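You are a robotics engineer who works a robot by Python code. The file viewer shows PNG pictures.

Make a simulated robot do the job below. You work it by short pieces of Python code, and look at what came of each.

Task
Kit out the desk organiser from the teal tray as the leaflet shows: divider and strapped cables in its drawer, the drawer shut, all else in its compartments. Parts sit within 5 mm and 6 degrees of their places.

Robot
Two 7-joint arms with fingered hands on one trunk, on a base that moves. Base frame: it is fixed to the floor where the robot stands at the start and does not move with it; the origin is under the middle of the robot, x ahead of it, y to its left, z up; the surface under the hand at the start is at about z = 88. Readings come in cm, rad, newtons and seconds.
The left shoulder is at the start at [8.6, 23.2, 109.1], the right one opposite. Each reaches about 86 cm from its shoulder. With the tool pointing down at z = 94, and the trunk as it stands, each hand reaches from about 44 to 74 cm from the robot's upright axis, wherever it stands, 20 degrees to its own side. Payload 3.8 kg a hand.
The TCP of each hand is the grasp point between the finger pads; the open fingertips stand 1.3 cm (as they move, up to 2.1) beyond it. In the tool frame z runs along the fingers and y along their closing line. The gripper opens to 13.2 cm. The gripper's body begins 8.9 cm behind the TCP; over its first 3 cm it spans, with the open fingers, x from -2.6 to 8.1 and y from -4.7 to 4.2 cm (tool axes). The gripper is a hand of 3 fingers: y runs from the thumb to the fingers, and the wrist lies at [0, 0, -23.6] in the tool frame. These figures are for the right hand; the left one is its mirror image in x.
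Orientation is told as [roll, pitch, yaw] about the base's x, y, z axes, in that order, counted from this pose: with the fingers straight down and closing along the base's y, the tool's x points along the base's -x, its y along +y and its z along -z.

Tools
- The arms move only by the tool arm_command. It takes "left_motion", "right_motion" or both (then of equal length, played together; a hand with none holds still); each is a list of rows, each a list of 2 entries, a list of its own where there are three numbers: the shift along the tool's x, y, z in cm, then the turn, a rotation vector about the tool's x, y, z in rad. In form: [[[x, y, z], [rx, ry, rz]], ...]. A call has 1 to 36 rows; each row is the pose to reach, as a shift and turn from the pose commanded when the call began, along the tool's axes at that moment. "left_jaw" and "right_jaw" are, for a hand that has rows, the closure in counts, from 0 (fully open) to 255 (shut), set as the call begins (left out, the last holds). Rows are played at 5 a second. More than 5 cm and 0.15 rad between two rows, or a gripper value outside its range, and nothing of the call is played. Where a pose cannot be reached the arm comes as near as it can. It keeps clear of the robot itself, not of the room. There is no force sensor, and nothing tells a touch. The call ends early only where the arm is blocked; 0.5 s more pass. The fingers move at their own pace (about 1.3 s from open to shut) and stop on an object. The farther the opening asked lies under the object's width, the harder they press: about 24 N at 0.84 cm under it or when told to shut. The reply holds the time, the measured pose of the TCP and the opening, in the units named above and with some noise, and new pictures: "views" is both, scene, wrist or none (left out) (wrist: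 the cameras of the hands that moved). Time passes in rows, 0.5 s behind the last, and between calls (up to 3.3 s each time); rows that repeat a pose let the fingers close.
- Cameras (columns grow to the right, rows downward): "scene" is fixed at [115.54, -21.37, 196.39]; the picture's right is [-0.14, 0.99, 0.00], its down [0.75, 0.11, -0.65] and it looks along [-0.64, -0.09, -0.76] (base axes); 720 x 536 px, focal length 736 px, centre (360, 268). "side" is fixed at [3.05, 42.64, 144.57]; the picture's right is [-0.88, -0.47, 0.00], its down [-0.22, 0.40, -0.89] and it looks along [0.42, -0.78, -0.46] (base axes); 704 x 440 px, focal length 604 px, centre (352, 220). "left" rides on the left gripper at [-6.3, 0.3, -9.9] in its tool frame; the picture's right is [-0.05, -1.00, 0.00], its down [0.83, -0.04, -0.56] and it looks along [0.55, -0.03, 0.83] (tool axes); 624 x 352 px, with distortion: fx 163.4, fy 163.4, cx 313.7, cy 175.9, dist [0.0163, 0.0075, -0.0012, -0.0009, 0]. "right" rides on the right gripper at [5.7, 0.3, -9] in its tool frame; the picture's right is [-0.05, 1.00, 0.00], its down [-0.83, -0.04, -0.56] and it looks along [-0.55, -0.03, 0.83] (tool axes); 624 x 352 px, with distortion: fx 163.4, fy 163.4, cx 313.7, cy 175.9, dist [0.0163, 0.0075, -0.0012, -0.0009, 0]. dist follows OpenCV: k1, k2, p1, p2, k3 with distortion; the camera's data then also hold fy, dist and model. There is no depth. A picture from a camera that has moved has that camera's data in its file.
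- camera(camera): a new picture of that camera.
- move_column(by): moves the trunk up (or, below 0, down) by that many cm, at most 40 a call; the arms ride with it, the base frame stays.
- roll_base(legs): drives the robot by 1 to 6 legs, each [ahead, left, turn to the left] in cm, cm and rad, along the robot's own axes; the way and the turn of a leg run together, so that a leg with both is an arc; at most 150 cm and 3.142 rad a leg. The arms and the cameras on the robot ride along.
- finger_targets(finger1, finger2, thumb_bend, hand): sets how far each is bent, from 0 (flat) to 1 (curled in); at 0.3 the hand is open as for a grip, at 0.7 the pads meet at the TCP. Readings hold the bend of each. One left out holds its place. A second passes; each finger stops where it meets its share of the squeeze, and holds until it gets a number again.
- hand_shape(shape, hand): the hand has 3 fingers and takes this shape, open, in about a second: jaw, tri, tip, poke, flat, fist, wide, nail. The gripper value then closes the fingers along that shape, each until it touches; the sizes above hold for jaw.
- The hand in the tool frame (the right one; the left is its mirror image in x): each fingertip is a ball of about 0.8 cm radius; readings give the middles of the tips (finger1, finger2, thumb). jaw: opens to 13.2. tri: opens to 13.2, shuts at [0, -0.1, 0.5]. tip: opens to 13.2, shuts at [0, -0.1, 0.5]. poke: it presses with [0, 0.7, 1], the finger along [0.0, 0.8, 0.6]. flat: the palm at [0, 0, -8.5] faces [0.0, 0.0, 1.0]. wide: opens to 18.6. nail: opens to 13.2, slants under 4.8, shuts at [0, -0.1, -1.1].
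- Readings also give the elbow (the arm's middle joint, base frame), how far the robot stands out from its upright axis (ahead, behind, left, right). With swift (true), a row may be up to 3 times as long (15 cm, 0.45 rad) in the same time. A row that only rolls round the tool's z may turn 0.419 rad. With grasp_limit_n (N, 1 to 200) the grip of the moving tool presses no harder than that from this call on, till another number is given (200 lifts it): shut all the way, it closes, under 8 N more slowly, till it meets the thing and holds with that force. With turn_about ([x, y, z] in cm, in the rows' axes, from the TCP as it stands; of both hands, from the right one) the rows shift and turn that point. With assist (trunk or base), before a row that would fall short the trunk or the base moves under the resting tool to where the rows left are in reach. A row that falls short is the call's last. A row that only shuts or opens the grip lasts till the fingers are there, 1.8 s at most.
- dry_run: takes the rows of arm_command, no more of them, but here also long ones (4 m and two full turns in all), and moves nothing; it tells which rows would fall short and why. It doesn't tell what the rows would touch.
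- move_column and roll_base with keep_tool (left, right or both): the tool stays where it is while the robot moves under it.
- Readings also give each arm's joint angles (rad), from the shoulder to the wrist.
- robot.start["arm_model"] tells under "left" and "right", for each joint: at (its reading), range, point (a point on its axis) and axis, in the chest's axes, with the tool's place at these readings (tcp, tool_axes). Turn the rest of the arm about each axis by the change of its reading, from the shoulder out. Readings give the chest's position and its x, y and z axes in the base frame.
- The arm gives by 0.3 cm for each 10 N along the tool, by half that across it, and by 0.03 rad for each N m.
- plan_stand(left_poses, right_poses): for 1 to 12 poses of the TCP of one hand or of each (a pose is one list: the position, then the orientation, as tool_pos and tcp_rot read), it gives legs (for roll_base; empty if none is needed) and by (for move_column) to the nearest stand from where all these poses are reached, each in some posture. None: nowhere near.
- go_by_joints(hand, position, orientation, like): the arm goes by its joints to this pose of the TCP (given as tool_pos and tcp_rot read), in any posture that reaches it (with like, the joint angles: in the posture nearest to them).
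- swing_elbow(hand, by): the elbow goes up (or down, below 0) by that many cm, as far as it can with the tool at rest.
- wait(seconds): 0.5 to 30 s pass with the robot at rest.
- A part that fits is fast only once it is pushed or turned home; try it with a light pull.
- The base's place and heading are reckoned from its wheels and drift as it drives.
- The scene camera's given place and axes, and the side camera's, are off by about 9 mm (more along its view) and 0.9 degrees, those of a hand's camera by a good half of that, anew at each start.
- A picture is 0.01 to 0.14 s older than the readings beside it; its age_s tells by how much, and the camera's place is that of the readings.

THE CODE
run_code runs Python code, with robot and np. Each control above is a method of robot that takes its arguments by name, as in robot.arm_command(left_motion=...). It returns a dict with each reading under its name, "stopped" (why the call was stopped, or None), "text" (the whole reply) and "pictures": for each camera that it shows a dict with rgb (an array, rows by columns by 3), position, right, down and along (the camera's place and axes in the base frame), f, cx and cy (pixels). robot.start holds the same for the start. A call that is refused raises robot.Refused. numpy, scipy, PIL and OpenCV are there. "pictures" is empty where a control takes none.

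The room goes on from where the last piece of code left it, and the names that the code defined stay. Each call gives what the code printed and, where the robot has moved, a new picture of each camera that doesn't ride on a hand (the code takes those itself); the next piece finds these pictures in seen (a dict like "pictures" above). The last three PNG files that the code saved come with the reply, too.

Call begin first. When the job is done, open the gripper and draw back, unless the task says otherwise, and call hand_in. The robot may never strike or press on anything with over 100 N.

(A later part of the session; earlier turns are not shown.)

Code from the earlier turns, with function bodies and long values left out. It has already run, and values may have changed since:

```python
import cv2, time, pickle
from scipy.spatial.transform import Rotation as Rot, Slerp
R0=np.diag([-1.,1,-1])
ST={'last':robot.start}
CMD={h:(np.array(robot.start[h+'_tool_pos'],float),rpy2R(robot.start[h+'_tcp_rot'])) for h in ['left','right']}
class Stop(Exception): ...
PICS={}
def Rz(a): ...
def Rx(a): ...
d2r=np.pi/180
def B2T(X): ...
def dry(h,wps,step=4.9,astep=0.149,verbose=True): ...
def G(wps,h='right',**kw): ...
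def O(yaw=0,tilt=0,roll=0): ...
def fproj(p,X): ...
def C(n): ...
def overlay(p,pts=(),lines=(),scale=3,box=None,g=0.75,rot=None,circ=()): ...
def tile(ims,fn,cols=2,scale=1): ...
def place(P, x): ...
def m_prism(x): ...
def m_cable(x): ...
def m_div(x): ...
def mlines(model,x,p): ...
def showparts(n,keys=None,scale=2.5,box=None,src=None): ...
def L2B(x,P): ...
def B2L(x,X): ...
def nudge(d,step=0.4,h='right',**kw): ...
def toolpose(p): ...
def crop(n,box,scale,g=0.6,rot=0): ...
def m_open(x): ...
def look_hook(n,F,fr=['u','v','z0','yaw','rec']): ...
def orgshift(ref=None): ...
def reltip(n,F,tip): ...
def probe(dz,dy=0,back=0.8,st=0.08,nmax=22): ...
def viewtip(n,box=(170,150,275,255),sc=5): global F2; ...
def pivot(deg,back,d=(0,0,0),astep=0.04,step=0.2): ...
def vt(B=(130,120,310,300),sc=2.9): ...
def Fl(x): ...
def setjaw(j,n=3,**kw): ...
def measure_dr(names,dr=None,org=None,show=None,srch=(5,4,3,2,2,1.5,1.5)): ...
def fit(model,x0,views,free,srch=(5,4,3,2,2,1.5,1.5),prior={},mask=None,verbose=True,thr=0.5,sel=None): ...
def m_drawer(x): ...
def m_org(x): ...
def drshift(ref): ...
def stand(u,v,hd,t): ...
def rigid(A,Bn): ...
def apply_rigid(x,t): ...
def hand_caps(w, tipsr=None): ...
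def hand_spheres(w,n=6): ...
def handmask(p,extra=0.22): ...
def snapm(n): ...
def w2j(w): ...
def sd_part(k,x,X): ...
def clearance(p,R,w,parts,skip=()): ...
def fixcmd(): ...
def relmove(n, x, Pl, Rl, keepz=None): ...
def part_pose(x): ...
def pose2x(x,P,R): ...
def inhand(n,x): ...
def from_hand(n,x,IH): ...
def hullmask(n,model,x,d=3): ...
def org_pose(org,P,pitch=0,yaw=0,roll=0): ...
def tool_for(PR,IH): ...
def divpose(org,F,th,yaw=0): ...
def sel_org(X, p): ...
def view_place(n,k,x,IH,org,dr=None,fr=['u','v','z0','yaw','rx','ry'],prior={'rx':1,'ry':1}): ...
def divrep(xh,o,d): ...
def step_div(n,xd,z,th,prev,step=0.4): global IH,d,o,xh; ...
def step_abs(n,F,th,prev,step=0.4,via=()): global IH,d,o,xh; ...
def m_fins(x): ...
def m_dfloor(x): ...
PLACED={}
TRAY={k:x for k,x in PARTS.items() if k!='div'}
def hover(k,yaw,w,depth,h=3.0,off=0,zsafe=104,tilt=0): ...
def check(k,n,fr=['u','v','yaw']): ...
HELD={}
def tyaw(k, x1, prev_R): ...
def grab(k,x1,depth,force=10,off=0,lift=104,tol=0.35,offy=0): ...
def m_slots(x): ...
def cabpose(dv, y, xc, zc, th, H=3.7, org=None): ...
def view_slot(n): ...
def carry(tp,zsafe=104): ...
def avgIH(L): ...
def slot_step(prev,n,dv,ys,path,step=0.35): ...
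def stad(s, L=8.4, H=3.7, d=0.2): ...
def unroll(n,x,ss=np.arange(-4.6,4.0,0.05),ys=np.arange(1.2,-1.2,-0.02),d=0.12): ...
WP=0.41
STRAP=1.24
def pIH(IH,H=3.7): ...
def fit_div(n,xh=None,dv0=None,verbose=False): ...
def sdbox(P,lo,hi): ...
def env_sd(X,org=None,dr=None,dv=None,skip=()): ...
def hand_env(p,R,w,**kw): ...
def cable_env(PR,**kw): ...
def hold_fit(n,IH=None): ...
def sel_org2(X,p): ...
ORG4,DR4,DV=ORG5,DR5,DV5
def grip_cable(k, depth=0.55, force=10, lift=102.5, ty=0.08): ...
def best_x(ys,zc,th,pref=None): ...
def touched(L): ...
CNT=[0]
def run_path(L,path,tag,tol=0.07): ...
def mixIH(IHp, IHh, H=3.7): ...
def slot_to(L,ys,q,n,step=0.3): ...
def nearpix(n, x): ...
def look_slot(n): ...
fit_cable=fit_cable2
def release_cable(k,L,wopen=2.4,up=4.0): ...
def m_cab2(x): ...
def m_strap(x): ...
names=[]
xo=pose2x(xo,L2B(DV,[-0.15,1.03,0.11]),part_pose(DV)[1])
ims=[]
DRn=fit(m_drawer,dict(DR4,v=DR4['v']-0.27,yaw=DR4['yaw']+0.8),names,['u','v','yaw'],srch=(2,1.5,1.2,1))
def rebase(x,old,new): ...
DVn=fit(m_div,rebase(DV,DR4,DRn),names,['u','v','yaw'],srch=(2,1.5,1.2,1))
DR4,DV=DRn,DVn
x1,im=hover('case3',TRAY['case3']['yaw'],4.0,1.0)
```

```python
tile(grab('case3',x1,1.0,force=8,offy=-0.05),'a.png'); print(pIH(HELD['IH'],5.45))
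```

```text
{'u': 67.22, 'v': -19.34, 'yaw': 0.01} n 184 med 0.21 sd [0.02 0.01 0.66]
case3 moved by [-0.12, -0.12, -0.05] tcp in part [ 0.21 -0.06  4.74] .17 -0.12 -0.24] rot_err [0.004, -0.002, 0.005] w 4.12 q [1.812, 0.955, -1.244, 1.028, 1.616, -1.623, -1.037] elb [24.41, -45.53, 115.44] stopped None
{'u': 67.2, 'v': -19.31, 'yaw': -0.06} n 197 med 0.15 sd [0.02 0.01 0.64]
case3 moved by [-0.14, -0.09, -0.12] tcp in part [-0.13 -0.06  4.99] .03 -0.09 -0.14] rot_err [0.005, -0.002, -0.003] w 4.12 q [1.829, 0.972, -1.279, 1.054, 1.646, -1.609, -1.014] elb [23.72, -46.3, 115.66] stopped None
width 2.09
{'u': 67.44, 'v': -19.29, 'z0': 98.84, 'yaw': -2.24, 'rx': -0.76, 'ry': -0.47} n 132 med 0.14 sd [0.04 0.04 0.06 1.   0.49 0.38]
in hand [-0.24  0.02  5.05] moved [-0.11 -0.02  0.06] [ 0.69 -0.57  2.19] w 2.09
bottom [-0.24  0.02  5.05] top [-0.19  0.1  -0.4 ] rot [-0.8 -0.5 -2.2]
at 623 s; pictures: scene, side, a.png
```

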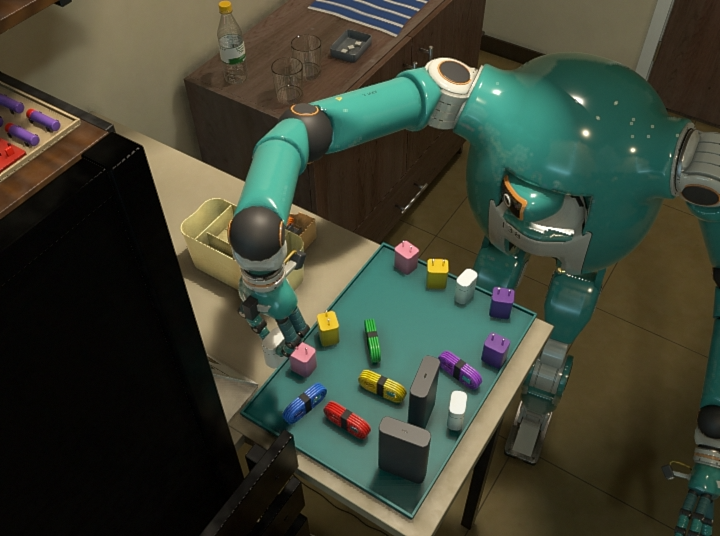

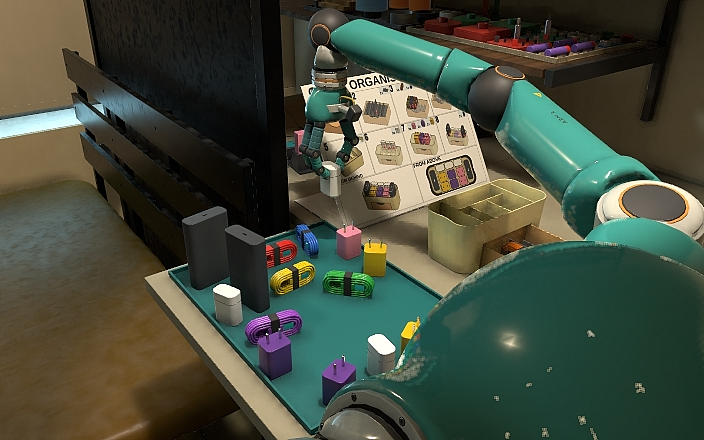

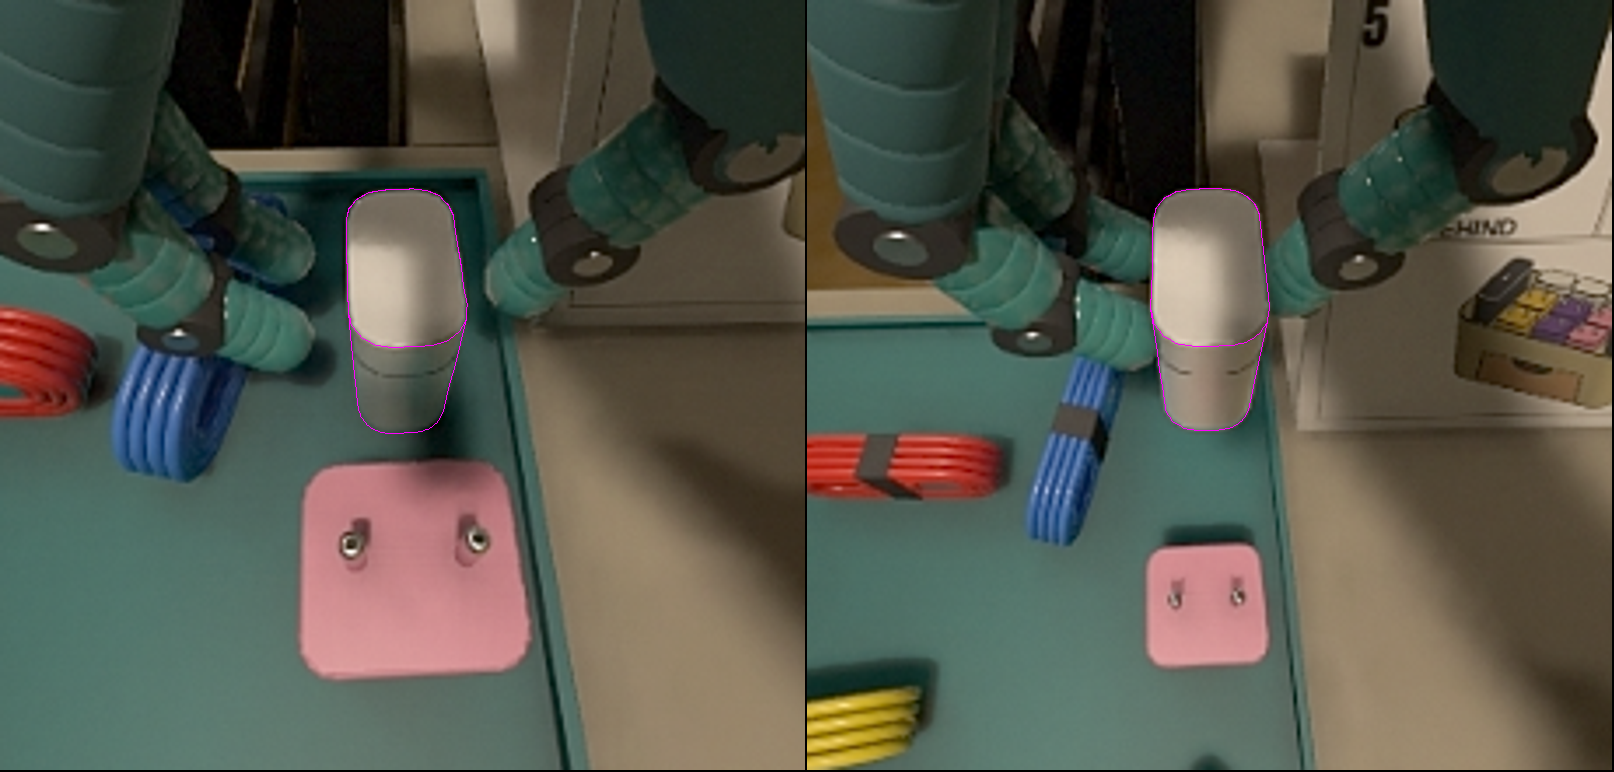

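```python
def held_prism(n,fr=('u','v','z0','yaw','rx','ry')):
    snapm(n); xh=fit(m_prism,from_hand(n,HELD['x'],HELD['IH']),[n],list(fr),srch=(3,2,1.5,1.2),verbose=False,prior={'z0':0.1,'rx':2,'ry':2,'yaw':2})
    return xh,inhand(n,xh)
def park(u,v,yaw,z0=88.6,wopen=None):
    k=HELD['k']; xt=dict(HELD['x'],u=u,v=v,yaw=yaw,z0=z0,rx=0,ry=0)
    carry(tool_for(part_pose(dict(xt,z0=z0+1.2)),HELD['IH']),104)
    xh,IH=held_prism(k+'_p0'); print('bottom at',round(xh['z0'],2),pIH(IH,xh['H']))
    dz=xh['z0']-z0; assert 0.6<dz<1.8
    nudge([0,0,-(0.5*(dz+1.1)-0.02)],0.25); xh,IH=held_prism(k+'_p1'); print('bottom at',round(xh['z0'],2),pIH(IH,xh['H']))
    setjaw(w2j(wopen or ST['last']['right_gripper_width']+1.7),5); nudge([0,0,3],0.8)
    n=k+'_p2'; snapm(n); x=fit(m_prism,dict(xt,u=xh['u'],v=xh['v'],yaw=xh['yaw']),[n],['u','v','yaw'],srch=(3,2,1.5,1.2)); TRAY[k]=x; HELD['k']=None
    return overlay(C(n),lines=mlines(m_prism,x,C(n)),scale=3.5,box=(200,100,430,320))
im1=park(41.3,-14.5,0)
x1,im=hover('c_blue',TRAY['c_blue']['yaw'],2.8,0.55); tile([im1,im],'a.png')
```

```text
bottom at 89.71 bottom [-0.26  0.02  5.07] top [-0.2   0.1  -0.38] rot [-0.8 -0.6 -2.4]
bottom at 88.59 bottom [-0.25  0.04  5.06] top [-0.2   0.1  -0.39] rot [-0.6 -0.6 -2.1]
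{'u': 41.47, 'v': -14.49, 'yaw': -0.22} n 197 med 0.14 sd [0.02 0.01 0.82]
clearance {'c_red': 0.13, 'pink2': 3.09, 'c_yellow': 7.31}
{'u': 68.06, 'v': -14.18, 'yaw': -14.66} n 177 med 0.2 sd [0.03 0.01 0.29]
c_blue moved by [np.float64(0.03), np.float64(0.01), np.float64(0.14)] tcp in part [ 0.17 -0.12  6.55] 0.2  -0.32 -0.04] rot_err [-0.001, 0.001, 0.004] w 2.77 q [1.923, 0.853, -1.312, 0.948, 1.663, -1.639, -0.73] elb [27.37, -42.68, 116.68] stopped None
at 639 s; pictures: scene, side, a.png
```

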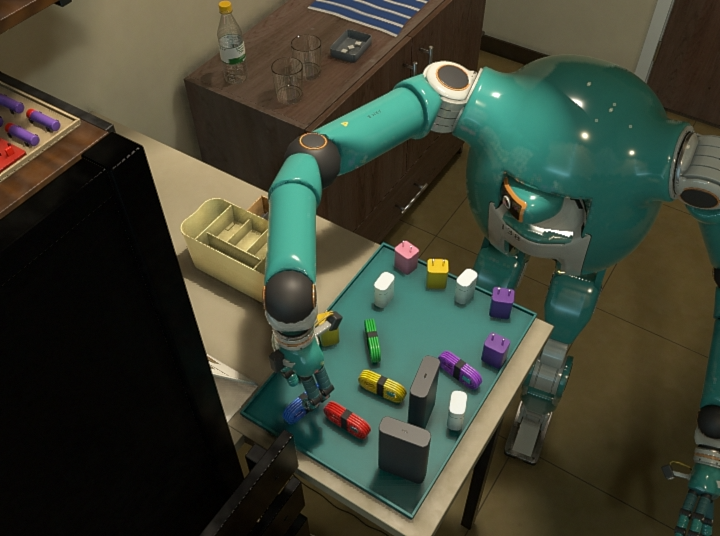

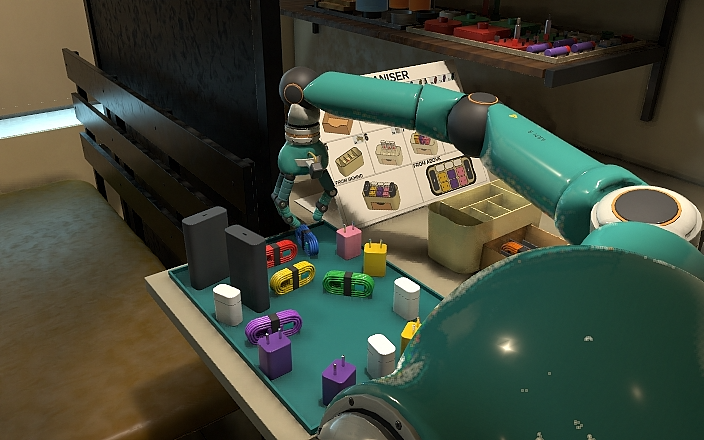

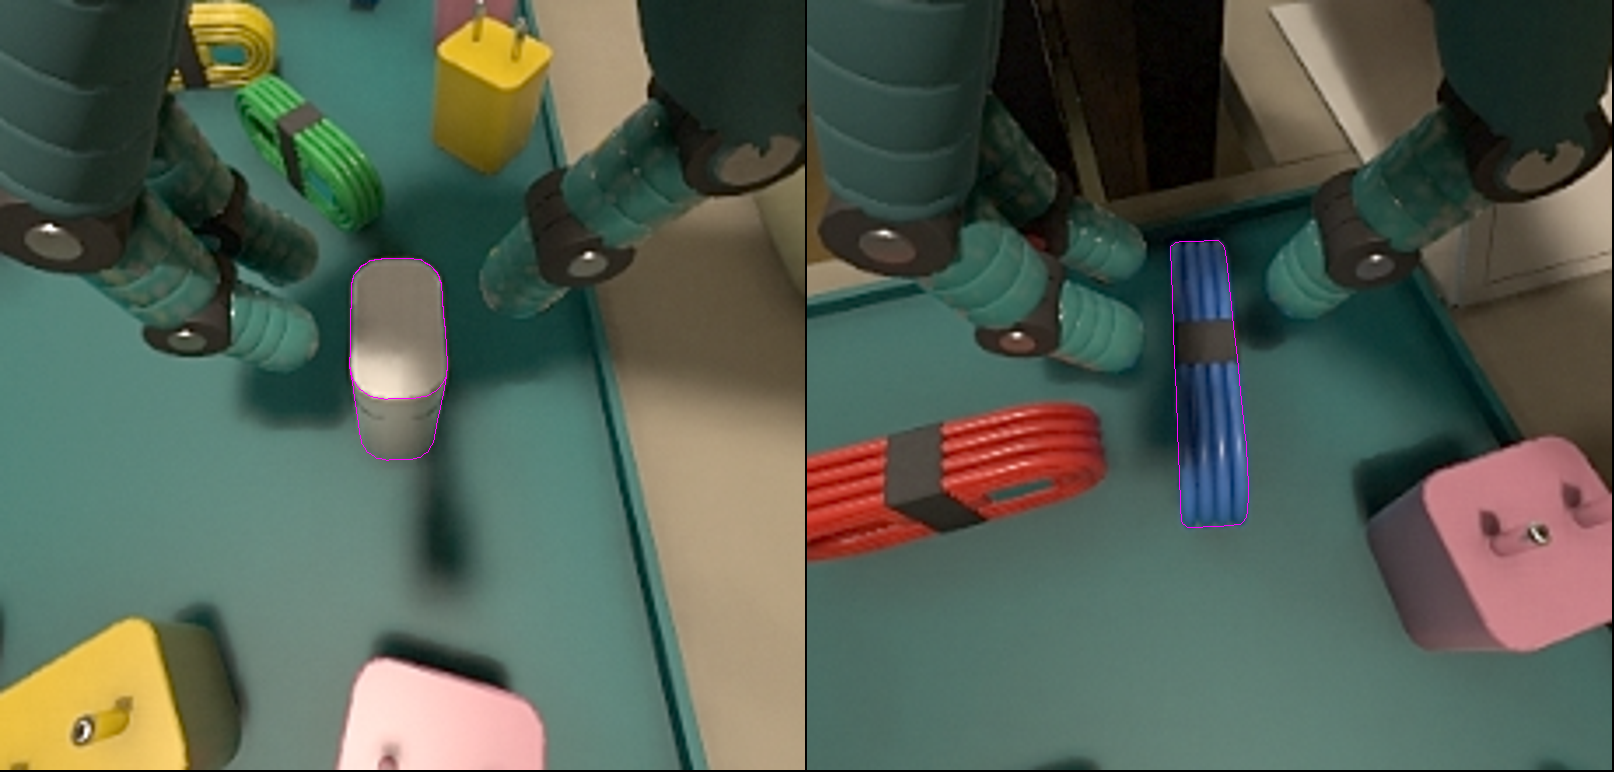

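```python
def grip_cable(k,depth=0.55,force=10,lift=103,ty=0.05):
    n=k+'_h'; x=dict(TRAY[k]); x['yaw']=tyaw(k,x,CMD['right'][1]); Rg=O(x['yaw'],0)
    Pg=L2B(x,[0,-ty,3.7-depth+0.47+1.5]); w=relmove(n,None,Pg,Rg); assert np.linalg.norm(w[0]-CMD['right'][0])<3
    G([w],step=0.6,quiet=True); up=1.5
    for i in range(6):
        n=k+f'_g{i}'; snapm(n); x=fit_cable(n,dict(x,rx=0,ry=0,z0=TRAY[k]['z0']))
        IH=inhand(n,x); top=IH[0]+IH[1]@[0,0,3.7]; e=top-[0,ty,0.47-depth]; yw=Rot.from_matrix(R0@IH[1]).as_rotvec()[2]/d2r
        zk=toolpose(n)[0][2]-(TRAY[k]['z0']+3.7); e[2]=0.3*e[2]+0.7*(zk-(0.47-depth))
        print('   top in hand',top.round(2),'yaw',round(yw,1),'e',e.round(2),'res',round(x['_res'],3),'rx',round(x['rx'],1))
        if np.abs(e-[0,0,up]).max()>0.7 or abs(yw)>5 or x['_res']>0.02:
            overlay(C(n),lines=mlines(m_cable,x,C(n)),scale=3,box=(200,90,430,330)).save('a.png'); raise Stop('not where expected')
        if up==0 and ((abs(e[0])<0.25 and abs(e[1])<0.12 and abs(e[2])<0.13 and abs(yw)<1.5) or i==5): break
        p,R=CMD['right']; R2=Rz(yw*d2r)@R
        if up: G([(p+R@(e*[1,1,0]),R2),(p+R@(e-[0,0,0.08]),R2)],step=0.4,quiet=True); up=0
        else: G([(p+R@(e*0.8),R2)],step=0.3,quiet=True)
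    HELD.update(k=k,x=x,IH=IH,IHg=IH)
    r=setjaw(255,7,grasp_limit_n=force); print('width',r['right_gripper_width'])
    if not 1.15<r['right_gripper_width']<1.9: raise Stop('bad width')
    nudge([0,0,1.2],0.4); x1,IH1=hold_fit(k+'_l0'); print('   before',pIH(IH)); print('   lifted',pIH(IH1))
    nudge([0,0,lift-CMD['right'][0][2]],1.5); x2,IH2=hold_fit(k+'_l',IH1); print('   high  ',pIH(IH2),'w',ST['last']['right_gripper_width'])
    HELD['IH']=avgIH([IH1,IH2])
    return [overlay(C(m),lines=mlines(m_cable,y,C(m)),scale=3,box=(200,90,430,330)) for m,y in[(n,x),(k+'_l',x2)]]
TRAY['c_blue']=x1
print(setjaw(w2j(2.42),5)['right_gripper_width'])
tile(grip_cable('c_blue'),'a.png')
```

```text
2.48
   top in hand [-0.09 -0.04  1.5 ] yaw 0.6 e [-0.09 -0.09  1.59] res 0.011 rx 0.3
   top in hand [-0.04  0.01 -0.11] yaw 0.1 e [-0.04 -0.04 -0.06] res 0.009 rx 0.4
width 1.28
   before bottom [-0.11  0.03  3.59] top [-0.04  0.01 -0.11] rot [ 0.3 -1.1  0.1]
   lifted bottom [-0.13  0.01  3.62] top [-0.07  0.11 -0.08] rot [-1.6 -0.9  1.7]
   high   bottom [-0.18 -0.01  3.59] top [-0.06  0.07 -0.11] rot [-1.3 -1.9  1.1] w 1.32
at 650 s; pictures: scene, side, a.png
```

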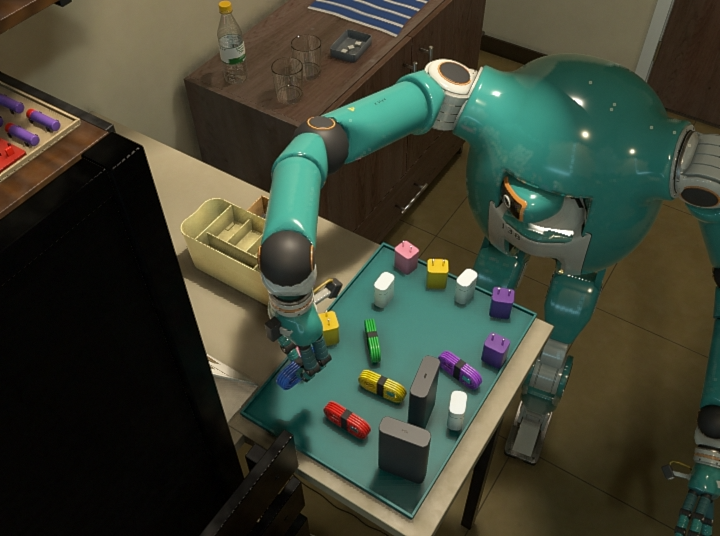

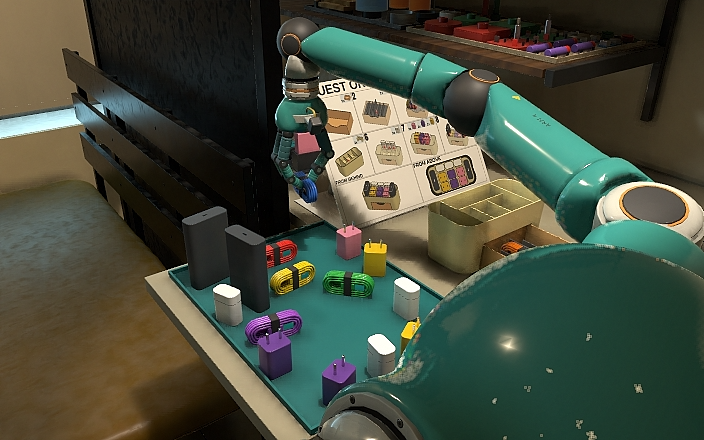

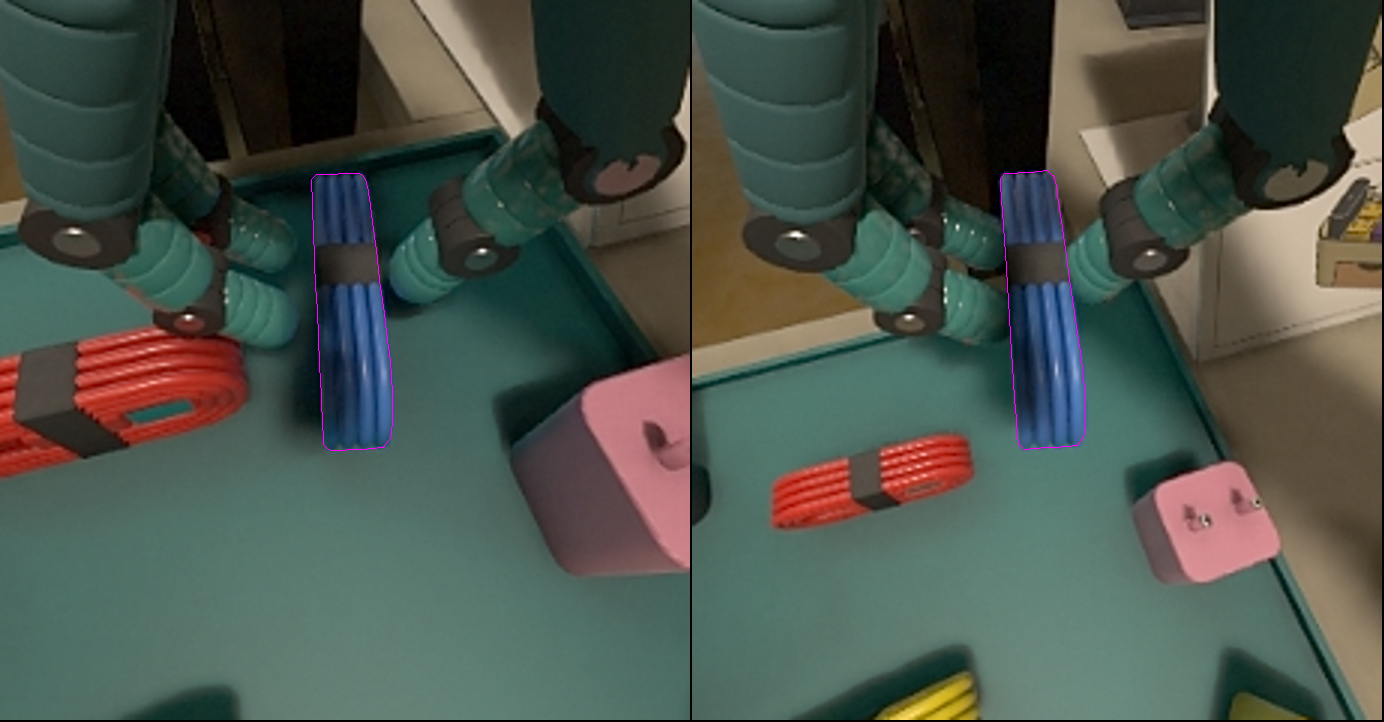

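```python
def plan_path(ys,zs=(8,7,6.5,6,5.7,5.4,5.1,4.8,4.5,4.2,4.0)):
    out=[]
    for zc in zs:
        b=None
        for th in np.arange(-22,0.1,2.0):
            for xc in np.arange(-10.4,-8.95,0.1):
                PR=cabpose(DV,ys,xc,zc,th); m=min(min(cable_env(PR).values()),0.5)
                if b is not None and m<b[0]-0.05: continue
                S=hand_spheres(1.3,6); tp=tool_for(PR,HELD['IH']); X=S[:,:3]@tp[1].T+tp[0]
                h=(sdbox(B2L(ORG4,X),[-5.5,-11.4,5.55],[5.5,11.4,10.05])-S[:,3]).min()
                sc=min(m,h)-0.02*abs(xc+9.1)-0.001*abs(th+(15 if zc>5 else 4))
                if b is None or sc>b[0]: b=(sc,round(xc,2),zc,th)
        PR=cabpose(DV,ys,*b[1:]); print([float(a) for a in b[1:]],cable_env(PR),hand_env(*tool_for(PR,HELD['IH']),1.3)); out.append(b[1:])
    return out
pp=plan_path(3.135)
carry(tool_for(cabpose(DV,3.25,-10.2,8.2,-16),HELD['IH']),103)
L0=look_slot('b0'); tile([L0['im'],crop('b0',(225,110,425,265),4,g=0.6)],'a.png')
```

```text
[-10.1, 8.0, -16.0] {'org': 0.56, 'back': 2.13, 'front': 2.13} {'org': 1.89, 'side': 3.48, 'c_orange': 3.92}
[-10.1, 7.0, -16.0] {'org': 0.56, 'back': 1.68, 'front': 1.24} {'org': 1.59, 'side': 2.63, 'c_orange': 2.92}
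[-10.1, 6.5, -16.0] {'org': 0.56, 'back': 1.55, 'front': 0.82} {'org': 1.44, 'side': 2.24, 'c_orange': 2.42}
[-10.0, 6.0, -18.0] {'org': 0.5, 'back': 1.4, 'front': 0.58} {'org': 0.97, 'side': 1.83, 'c_orange': 1.91}
[-9.9, 5.7, -20.0] {'org': 0.51, 'back': 1.33, 'front': 0.52} {'org': 0.5, 'side': 1.56, 'c_orange': 1.59}
[-9.7, 5.4, -18.0] {'org': 0.38, 'back': 1.1, 'front': 0.44} {'org': 0.39, 'c_orange': 1.3, 'side': 1.38}
[-9.6, 5.1, -16.0] {'org': 0.36, 'back': 0.98, 'front': 0.36} {'org': 0.4, 'c_orange': 1.01, 'side': 1.2}
[-9.5, 4.8, -14.0] {'org': 0.38, 'back': 0.86, 'front': 0.33} {'org': 0.43, 'c_orange': 0.71, 'side': 1.02}
[-9.4, 4.5, -12.0] {'org': 0.43, 'back': 0.74, 'front': 0.37} {'c_orange': 0.42, 'org': 0.49, 'side': 0.85}
[-9.3, 4.2, -10.0] {'org': 0.5, 'back': 0.62, 'front': 0.46} {'c_orange': 0.12, 'org': 0.54, 'side': 0.67}
[-9.2, 4.0, -8.0] {'org': 0.52, 'back': 0.51, 'front': 0.54} {'c_orange': -0.08, 'side': 0.56, 'org': 0.63}
b0 y far/near/top [3.26 3.31 3.2 ] z far/near [5.59 6.86] | centre [-10.17   2.92   8.01] xd -10.08 | slip [ 0.04 -0.02 -0.11] [ 1.1  2.  -0.5] strap [166.54 180.74] w 1.33 res 0.006 | div in dr 0.01 0.5
at 656 s; pictures: scene, side, a.png
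```

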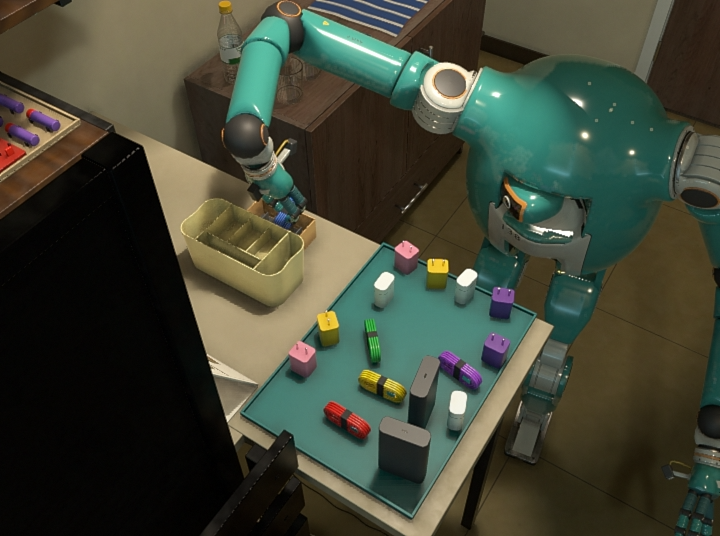

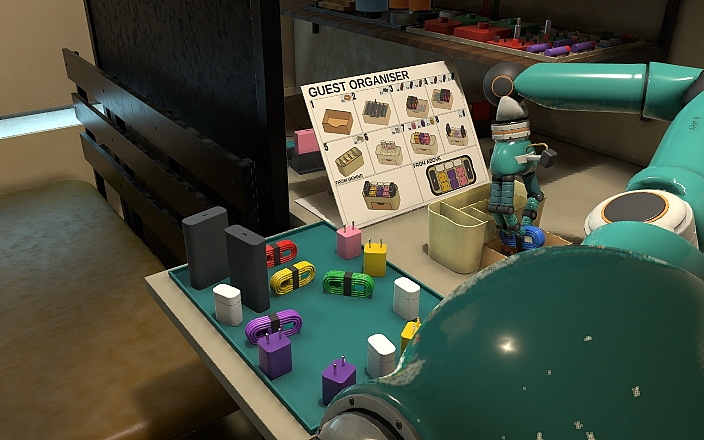

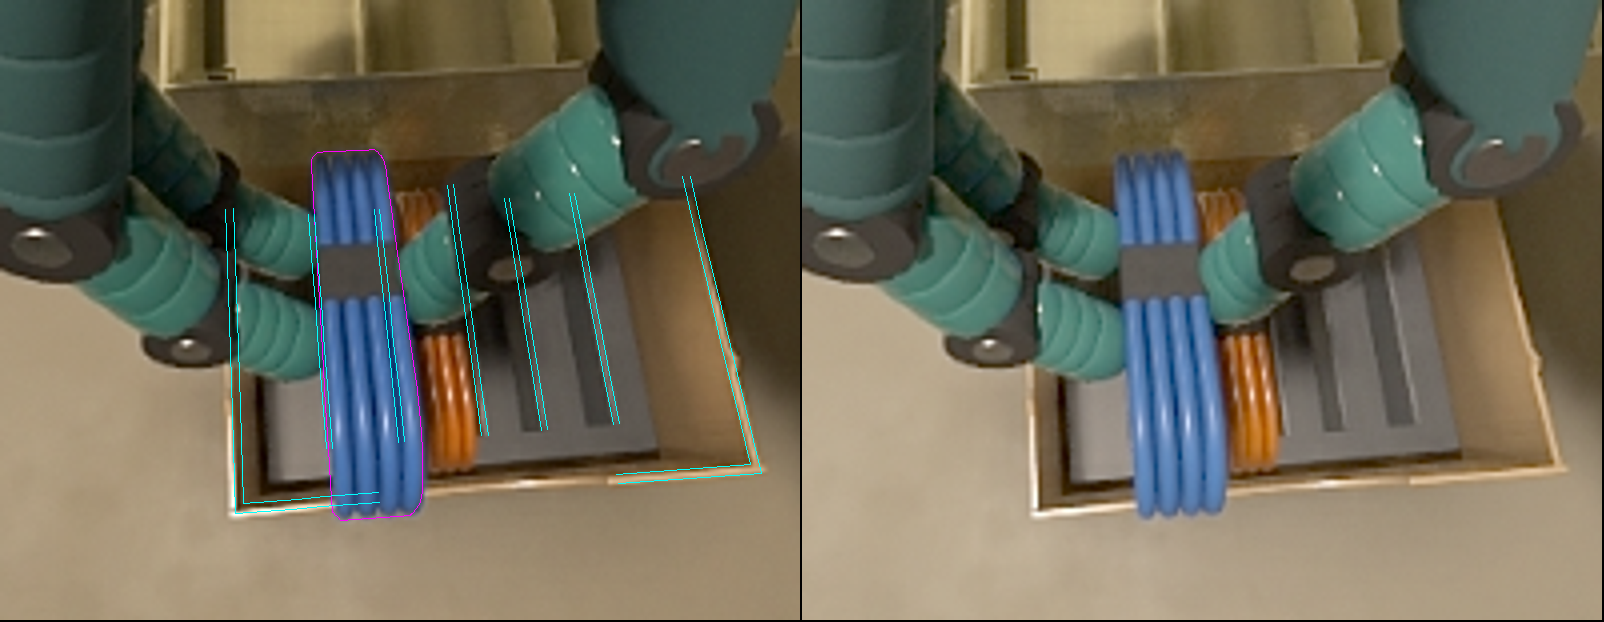

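```python
def valley_off(n,x,mask=None,srange=((-4.6,-0.85),(0.9,3.0))):
    p=C(n); a_=p['rgb'].astype(np.float32); g=np.log(a_.max(2)-a_.min(2)+25)
    ss=np.concatenate([np.arange(a,b,0.1) for a,b in srange]); ys=np.arange(-0.615,0.6151,0.0205)[:-1]+0.01025; x=dict(x); tot=0
    for it in range(3):
        X,Z=stad(ss,8.4,3.7,0.15); P=np.stack(np.broadcast_arrays(X[:,None],ys[None,:],Z[:,None]),-1).reshape(-1,3)
        uv=fproj(p,place(P,x))[0].reshape(len(ss),len(ys),2).astype(np.float32)
        a=cv2.remap(g,uv[...,0],uv[...,1],cv2.INTER_CUBIC)
        ok=np.ones(a.shape) if mask is None else 1-cv2.remap(mask.astype(np.float32),uv[...,0],uv[...,1],cv2.INTER_LINEAR)
        zs=[]
        for y0 in (-0.205,0,0.205):
            win=np.clip(1-abs(ys-y0)/0.41,0,1); aa=a-(a*win).sum(1,keepdims=True)/win.sum()
            zs.append(-(aa*win*np.exp(2j*np.pi*ys/WP)).sum(1)/win.sum()*((ok*win).sum(1)/win.sum()>0.97))
        z=np.sum(zs,0); w=np.abs(z)
        if (w>0).sum()<6: return None
        dy=np.angle(z.sum())*WP/2/np.pi; xm=(w*X).sum()/w.sum(); tot+=dy
        P0,Rp=part_pose(x); x=pose2x(x,P0+Rp@[0,dy,0],Rp)
    return tot,xm,abs(z.sum())/w.sum(),int((w>0).sum())
def in_div(dv,xc,y,z=0.11): return pose2x(dict(L=8.4,W=1.64,H=3.7),L2B(dv,[xc,y,z]),part_pose(dv)[1])
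for n in ['c_orange_r0','c_orange_r1','x0','x1','x2','x3']:
    dv,dr=fit_div(n); r=valley_off(n,in_div(dv,-0.24,1.03),handmask(PICS[n],0.1)); print(n,np.round(r,2),'div',[round(dv[a]-DV[a],2) for a in('v','yaw','z0')],'in drawer',B2L(dr,L2B(dv,[0,0,0]))[1].round(2))
n='b0'; print(np.round(valley_off(n,in_div(L0['dv'],-0.24,1.03),handmask(PICS[n],0.1)|hullmask(n,m_cable,L0['xh'],1)),2),[round(L0['dv'][a]-DV[a],2) for a in('v','yaw','z0')])
```

```text
c_orange_r0 [ 0.08 -1.92  0.98 59.  ] div [-0.02, 0.27, -0.35] in drawer -0.14
c_orange_r1 [-0.03 -2.05  0.96 59.  ] div [0.08, 0.01, -0.08] in drawer -0.01
x0 [-0.01 -2.04  0.96 59.  ] div [0.12, -0.13, -0.16] in drawer -0.04
x1 [-0.02 -1.39  0.97 59.  ] div [0.05, 0.08, -0.13] in drawer -0.0
x2 [-0.06 -1.8   0.98 55.  ] div [0.11, -0.02, -0.14] in drawer -0.07
x3 [ 0.02 -1.09  0.97 59.  ] div [-0.12, -0.09, -0.04] in drawer -0.22
[-0.03 -1.84  0.82 42.  ] [0.13, 0.03, -0.03]
at 656 s; pictures: none, as the robot has not moved
```

```python
SL={'c_orange':(-0.24,1.025)}
def look_slot(n):
    xp,IH=hold_fit(n); ref=HELD['IH']; xh=from_hand(n,HELD['x'],mixIH(IH,ref)); dv,dr=fit_div(n,xp)
    yh=B2L(dv,L2B(xh,[0,0,0]))[1]; m=handmask(PICS[n],0.1)|hullmask(n,m_cable,xp,1); offs=[]
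    for kk,(xc,y) in SL.items():
        if abs(y-yh)<4.8:
            r=valley_off(n,in_div(dv,xc,y),m)
            if r and r[2]>0.7 and r[3]>12 and abs(r[0])<0.19: offs.append(r[0])
    if offs:
        P0,Rp=part_pose(dv); dv=pose2x(dv,P0+Rp@[0,0.6*np.mean(offs),0],Rp)
    e=B2L(dv,L2B(xh,[[2.35,0,0],[-2.35,0,0],[0,0,3.7]])); c=B2L(ORG4,L2B(xh,[0,0,1.85])); cd=B2L(dr,L2B(xh,[0,0,1.85]))
    dt=(IH[0]+IH[1]@[0,0,3.7])-(ref[0]+ref[1]@[0,0,3.7]); dr_=Rot.from_matrix(R0@IH[1]@(R0@ref[1]).T).as_rotvec()/d2r
    print(n,'y',e[:,1].round(2),'z',(L2B(xh,[[2.35,0,0],[-2.35,0,0]])[:,2]-88).round(2),'| c',c[[0,2]].round(2),'xd',round(cd[0],2),'| slip',dt.round(2),dr_.round(1),nearpix(n,xh),'w',ST['last']['right_gripper_width'],'res',round(xp['_res'],3),'| nb',np.round(offs,2),'dv',[round(float(dv[a]-DV[a]),2) for a in('v','yaw','z0')])
    im=overlay(C(n),lines=mlines(m_cable,xh,C(n))+[(L,(0,255,255)) for L in mlines(m_slots,dv,C(n))+mlines(m_drawer,dr,C(n))],scale=4,box=(225,110,425,265))
    return dict(n=n,xh=xh,IH=IH,dv=dv,dr=dr,e=e,c=c,dt=dt,drot=dr_,im=im)
HELD['IH']=avgIH([HELD['IH'],L0['IH']]); CNT[0]=0
L0=look_slot('b0a'); HELD['IH']=avgIH([HELD['IH'],HELD['IH'],L0['IH']])
L,ok=run_path(L0,[(3.22,(-10.15,7.2,-16),True),(3.2,(-10.12,6.5,-16),False),(3.15,(-10.03,6.0,-18),False),(3.135,(-9.88,5.65,-18),True)],'b')
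```

```text
b0a y [3.29 3.33 3.21] z [5.63 6.98] | c [-10.21   8.08] xd 4.04 | slip [ 0.04 -0.01 -0.07] [ 0.7  0.6 -0.2] [166.53 180.74] w 1.33 res 0.006 | nb [-0.02] dv [0.12, 0.03, -0.03]
b1 y [3.13 3.12 3.08] z [4.61 5.94] | c [-10.32   7.05] xd 3.81 | slip [ 0.07 -0.   -0.1 ] [ 0.6  0.5 -0.1] [166.54 180.75] w 1.33 res 0.007 | nb [-0.06] dv [0.12, 0.05, -0.09]
b2 y [3.12 3.11 3.1 ] z [4.85 6.12] | c [-10.06   7.26] xd 4.12 | slip [-0.04 -0.01  0.01] [ 0.4  0.7 -0.1] [166.55 180.77] w 1.33 res 0.006 | nb [] dv [0.2, -0.0, -0.07]
b3 y [3.18 3.21 3.26] z [4.73 6.03] | c [-10.38   7.15] xd 3.91 | slip [-0.    0.01 -0.  ] [-0.8 -0.4 -0. ] [166.52 180.56] w 1.22 res 0.007 | nb [-0.05] dv [0.11, 0.06, -0.07]
b4 y [3.21 3.17 3.2 ] z [4.25 5.57] | c [-10.03   6.68] xd 4.15 | slip [-0.03  0.01  0.05] [-0.9 -1.   0. ] [166.51 180.56] w 1.22 res 0.009 | nb [-0.02] dv [0.11, 0.09, -0.05]
b5 y [3.18 3.19 3.13] z [3.41 4.85] | c [-10.24   5.89] xd 3.93 | slip [ 0.02  0.   -0.02] [ 0.3 -1.9 -0.2] [166.47 180.68] w 1.28 res 0.008 | nb [-0.02] dv [0.05, 0.11, -0.09]
b6 y [3.08 3.1  3.03] z [3.14 4.61] | c [-9.95  5.63] xd 4.26 | slip [ 0.01  0.   -0.01] [ 0.6 -1.7 -0.1] [166.45 180.68] w 1.28 res 0.008 | nb [-0.03] dv [0.14, 0.15, -0.12]
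at 664 s; pictures: scene, side, a.png
```

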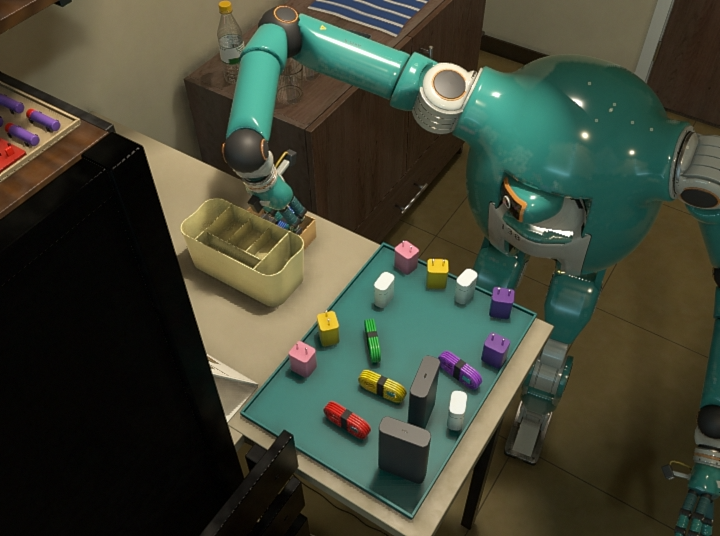

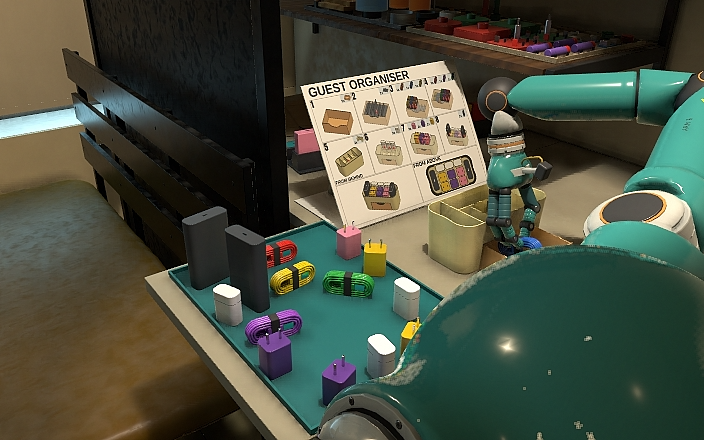

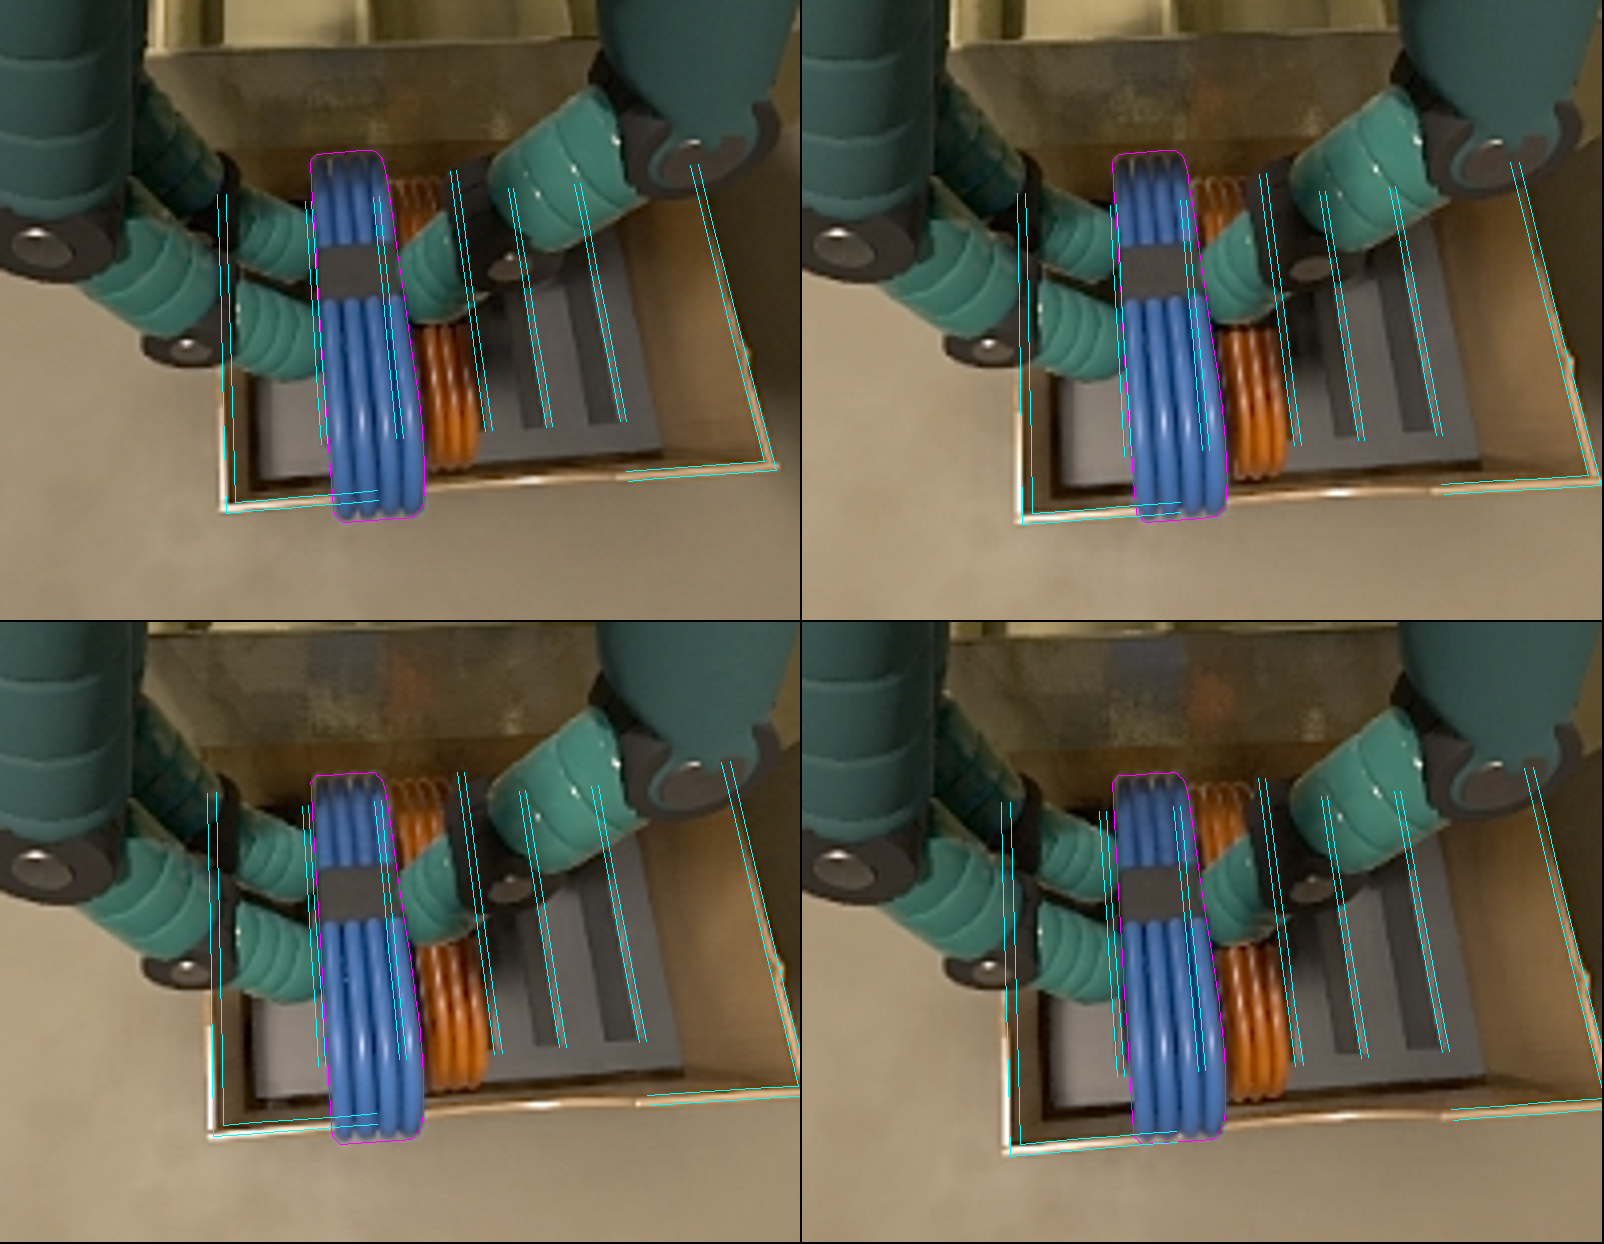

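```python
def slot_to(L,ys,q,n,step=0.3,gain=0.6):
    IH=mixIH(avgIH([L['IH'],HELD['IH']]),HELD['IH']); dv=dict(L['dv'],z0=DV['z0'])
    T=tool_for(cabpose(dv,ys,*q),IH); w=relmove(L['n'],None,*T)
    if 'tgt' in L:
        T0=tool_for(cabpose(dv,L['tgt'][0],*L['tgt'][1]),IH); err=T0[0]-toolpose(L['n'])[0]
        w=(w[0]-(1-gain)*err,w[1])
    d=w[0]-CMD['right'][0]
    assert np.linalg.norm(d)<2.2 and Rot.from_matrix(w[1]@CMD['right'][1].T).magnitude()<0.2,(d,)
    G([w],step=step,astep=0.03,quiet=True); L2=look_slot(n); L2['tgt']=(ys,q); return L2
L['tgt']=(3.135,(-9.88,5.65,-18))
L,ok=run_path(L,[(3.135,(-9.72,5.35,-17),True),(3.135,(-9.58,5.05,-15.5),False),(3.135,(-9.47,4.75,-13.5),False),(3.135,(-9.33,4.5,-11),False),(3.135,(-9.12,4.3,-7),False)],'b')
print(hand_env(*toolpose(L['n']),1.3))
```

```text
b7 y [3.14 3.14 3.12] z [2.8  4.16] | c [-9.89  5.25] xd 4.23 | slip [ 0.1   0.01 -0.12] [ 0.6 -1.7 -0.2] [166.47 180.67] w 1.28 res 0.008 | nb [-0.05] dv [0.05, 0.11, -0.12]
b8 y [3.26 3.3  3.24] z [2.76 4.04] | c [-9.69  5.18] xd 4.47 | slip [ 0.25  0.02 -0.31] [ 0.8  2.3 -0.6] [166.44 180.65] w 1.28 res 0.009 | nb [-0.03] dv [-0.02, 0.1, -0.05]
b9 y [3.12 3.11 3.12] z [2.49 3.57] | c [-9.58  4.83] xd 4.53 | slip [ 0.05  0.   -0.08] [ 0.1 -1.4 -0.2] [166.49 180.67] w 1.28 res 0.01 | nb [-0.04] dv [0.13, 0.12, -0.06]
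b10 y [3.12 3.13 3.13] z [2.26 3.18] | c [-9.5   4.53] xd 4.68 | slip [ 0.1   0.01 -0.15] [-0.3 -0.7 -0.5] [166.46 180.73] w 1.28 res 0.01 | nb [-0.05] dv [0.08, 0.05, -0.03]
b11 y [2.78 2.93 3.  ] z [2.17 2.72] | c [-9.15  4.28] xd 5.02 | slip [-0.04 -0.09  0.1 ] [-2.5 -2.  -2.3] [166.54 181.05] w 1.28 res 0.013 | nb [-0.03] dv [0.05, -0.01, -0.14]
TOUCH
{'c_orange': 0.13, 'side': 0.69, 'org': 0.81}
at 670 s; pictures: scene, side, a.png
```

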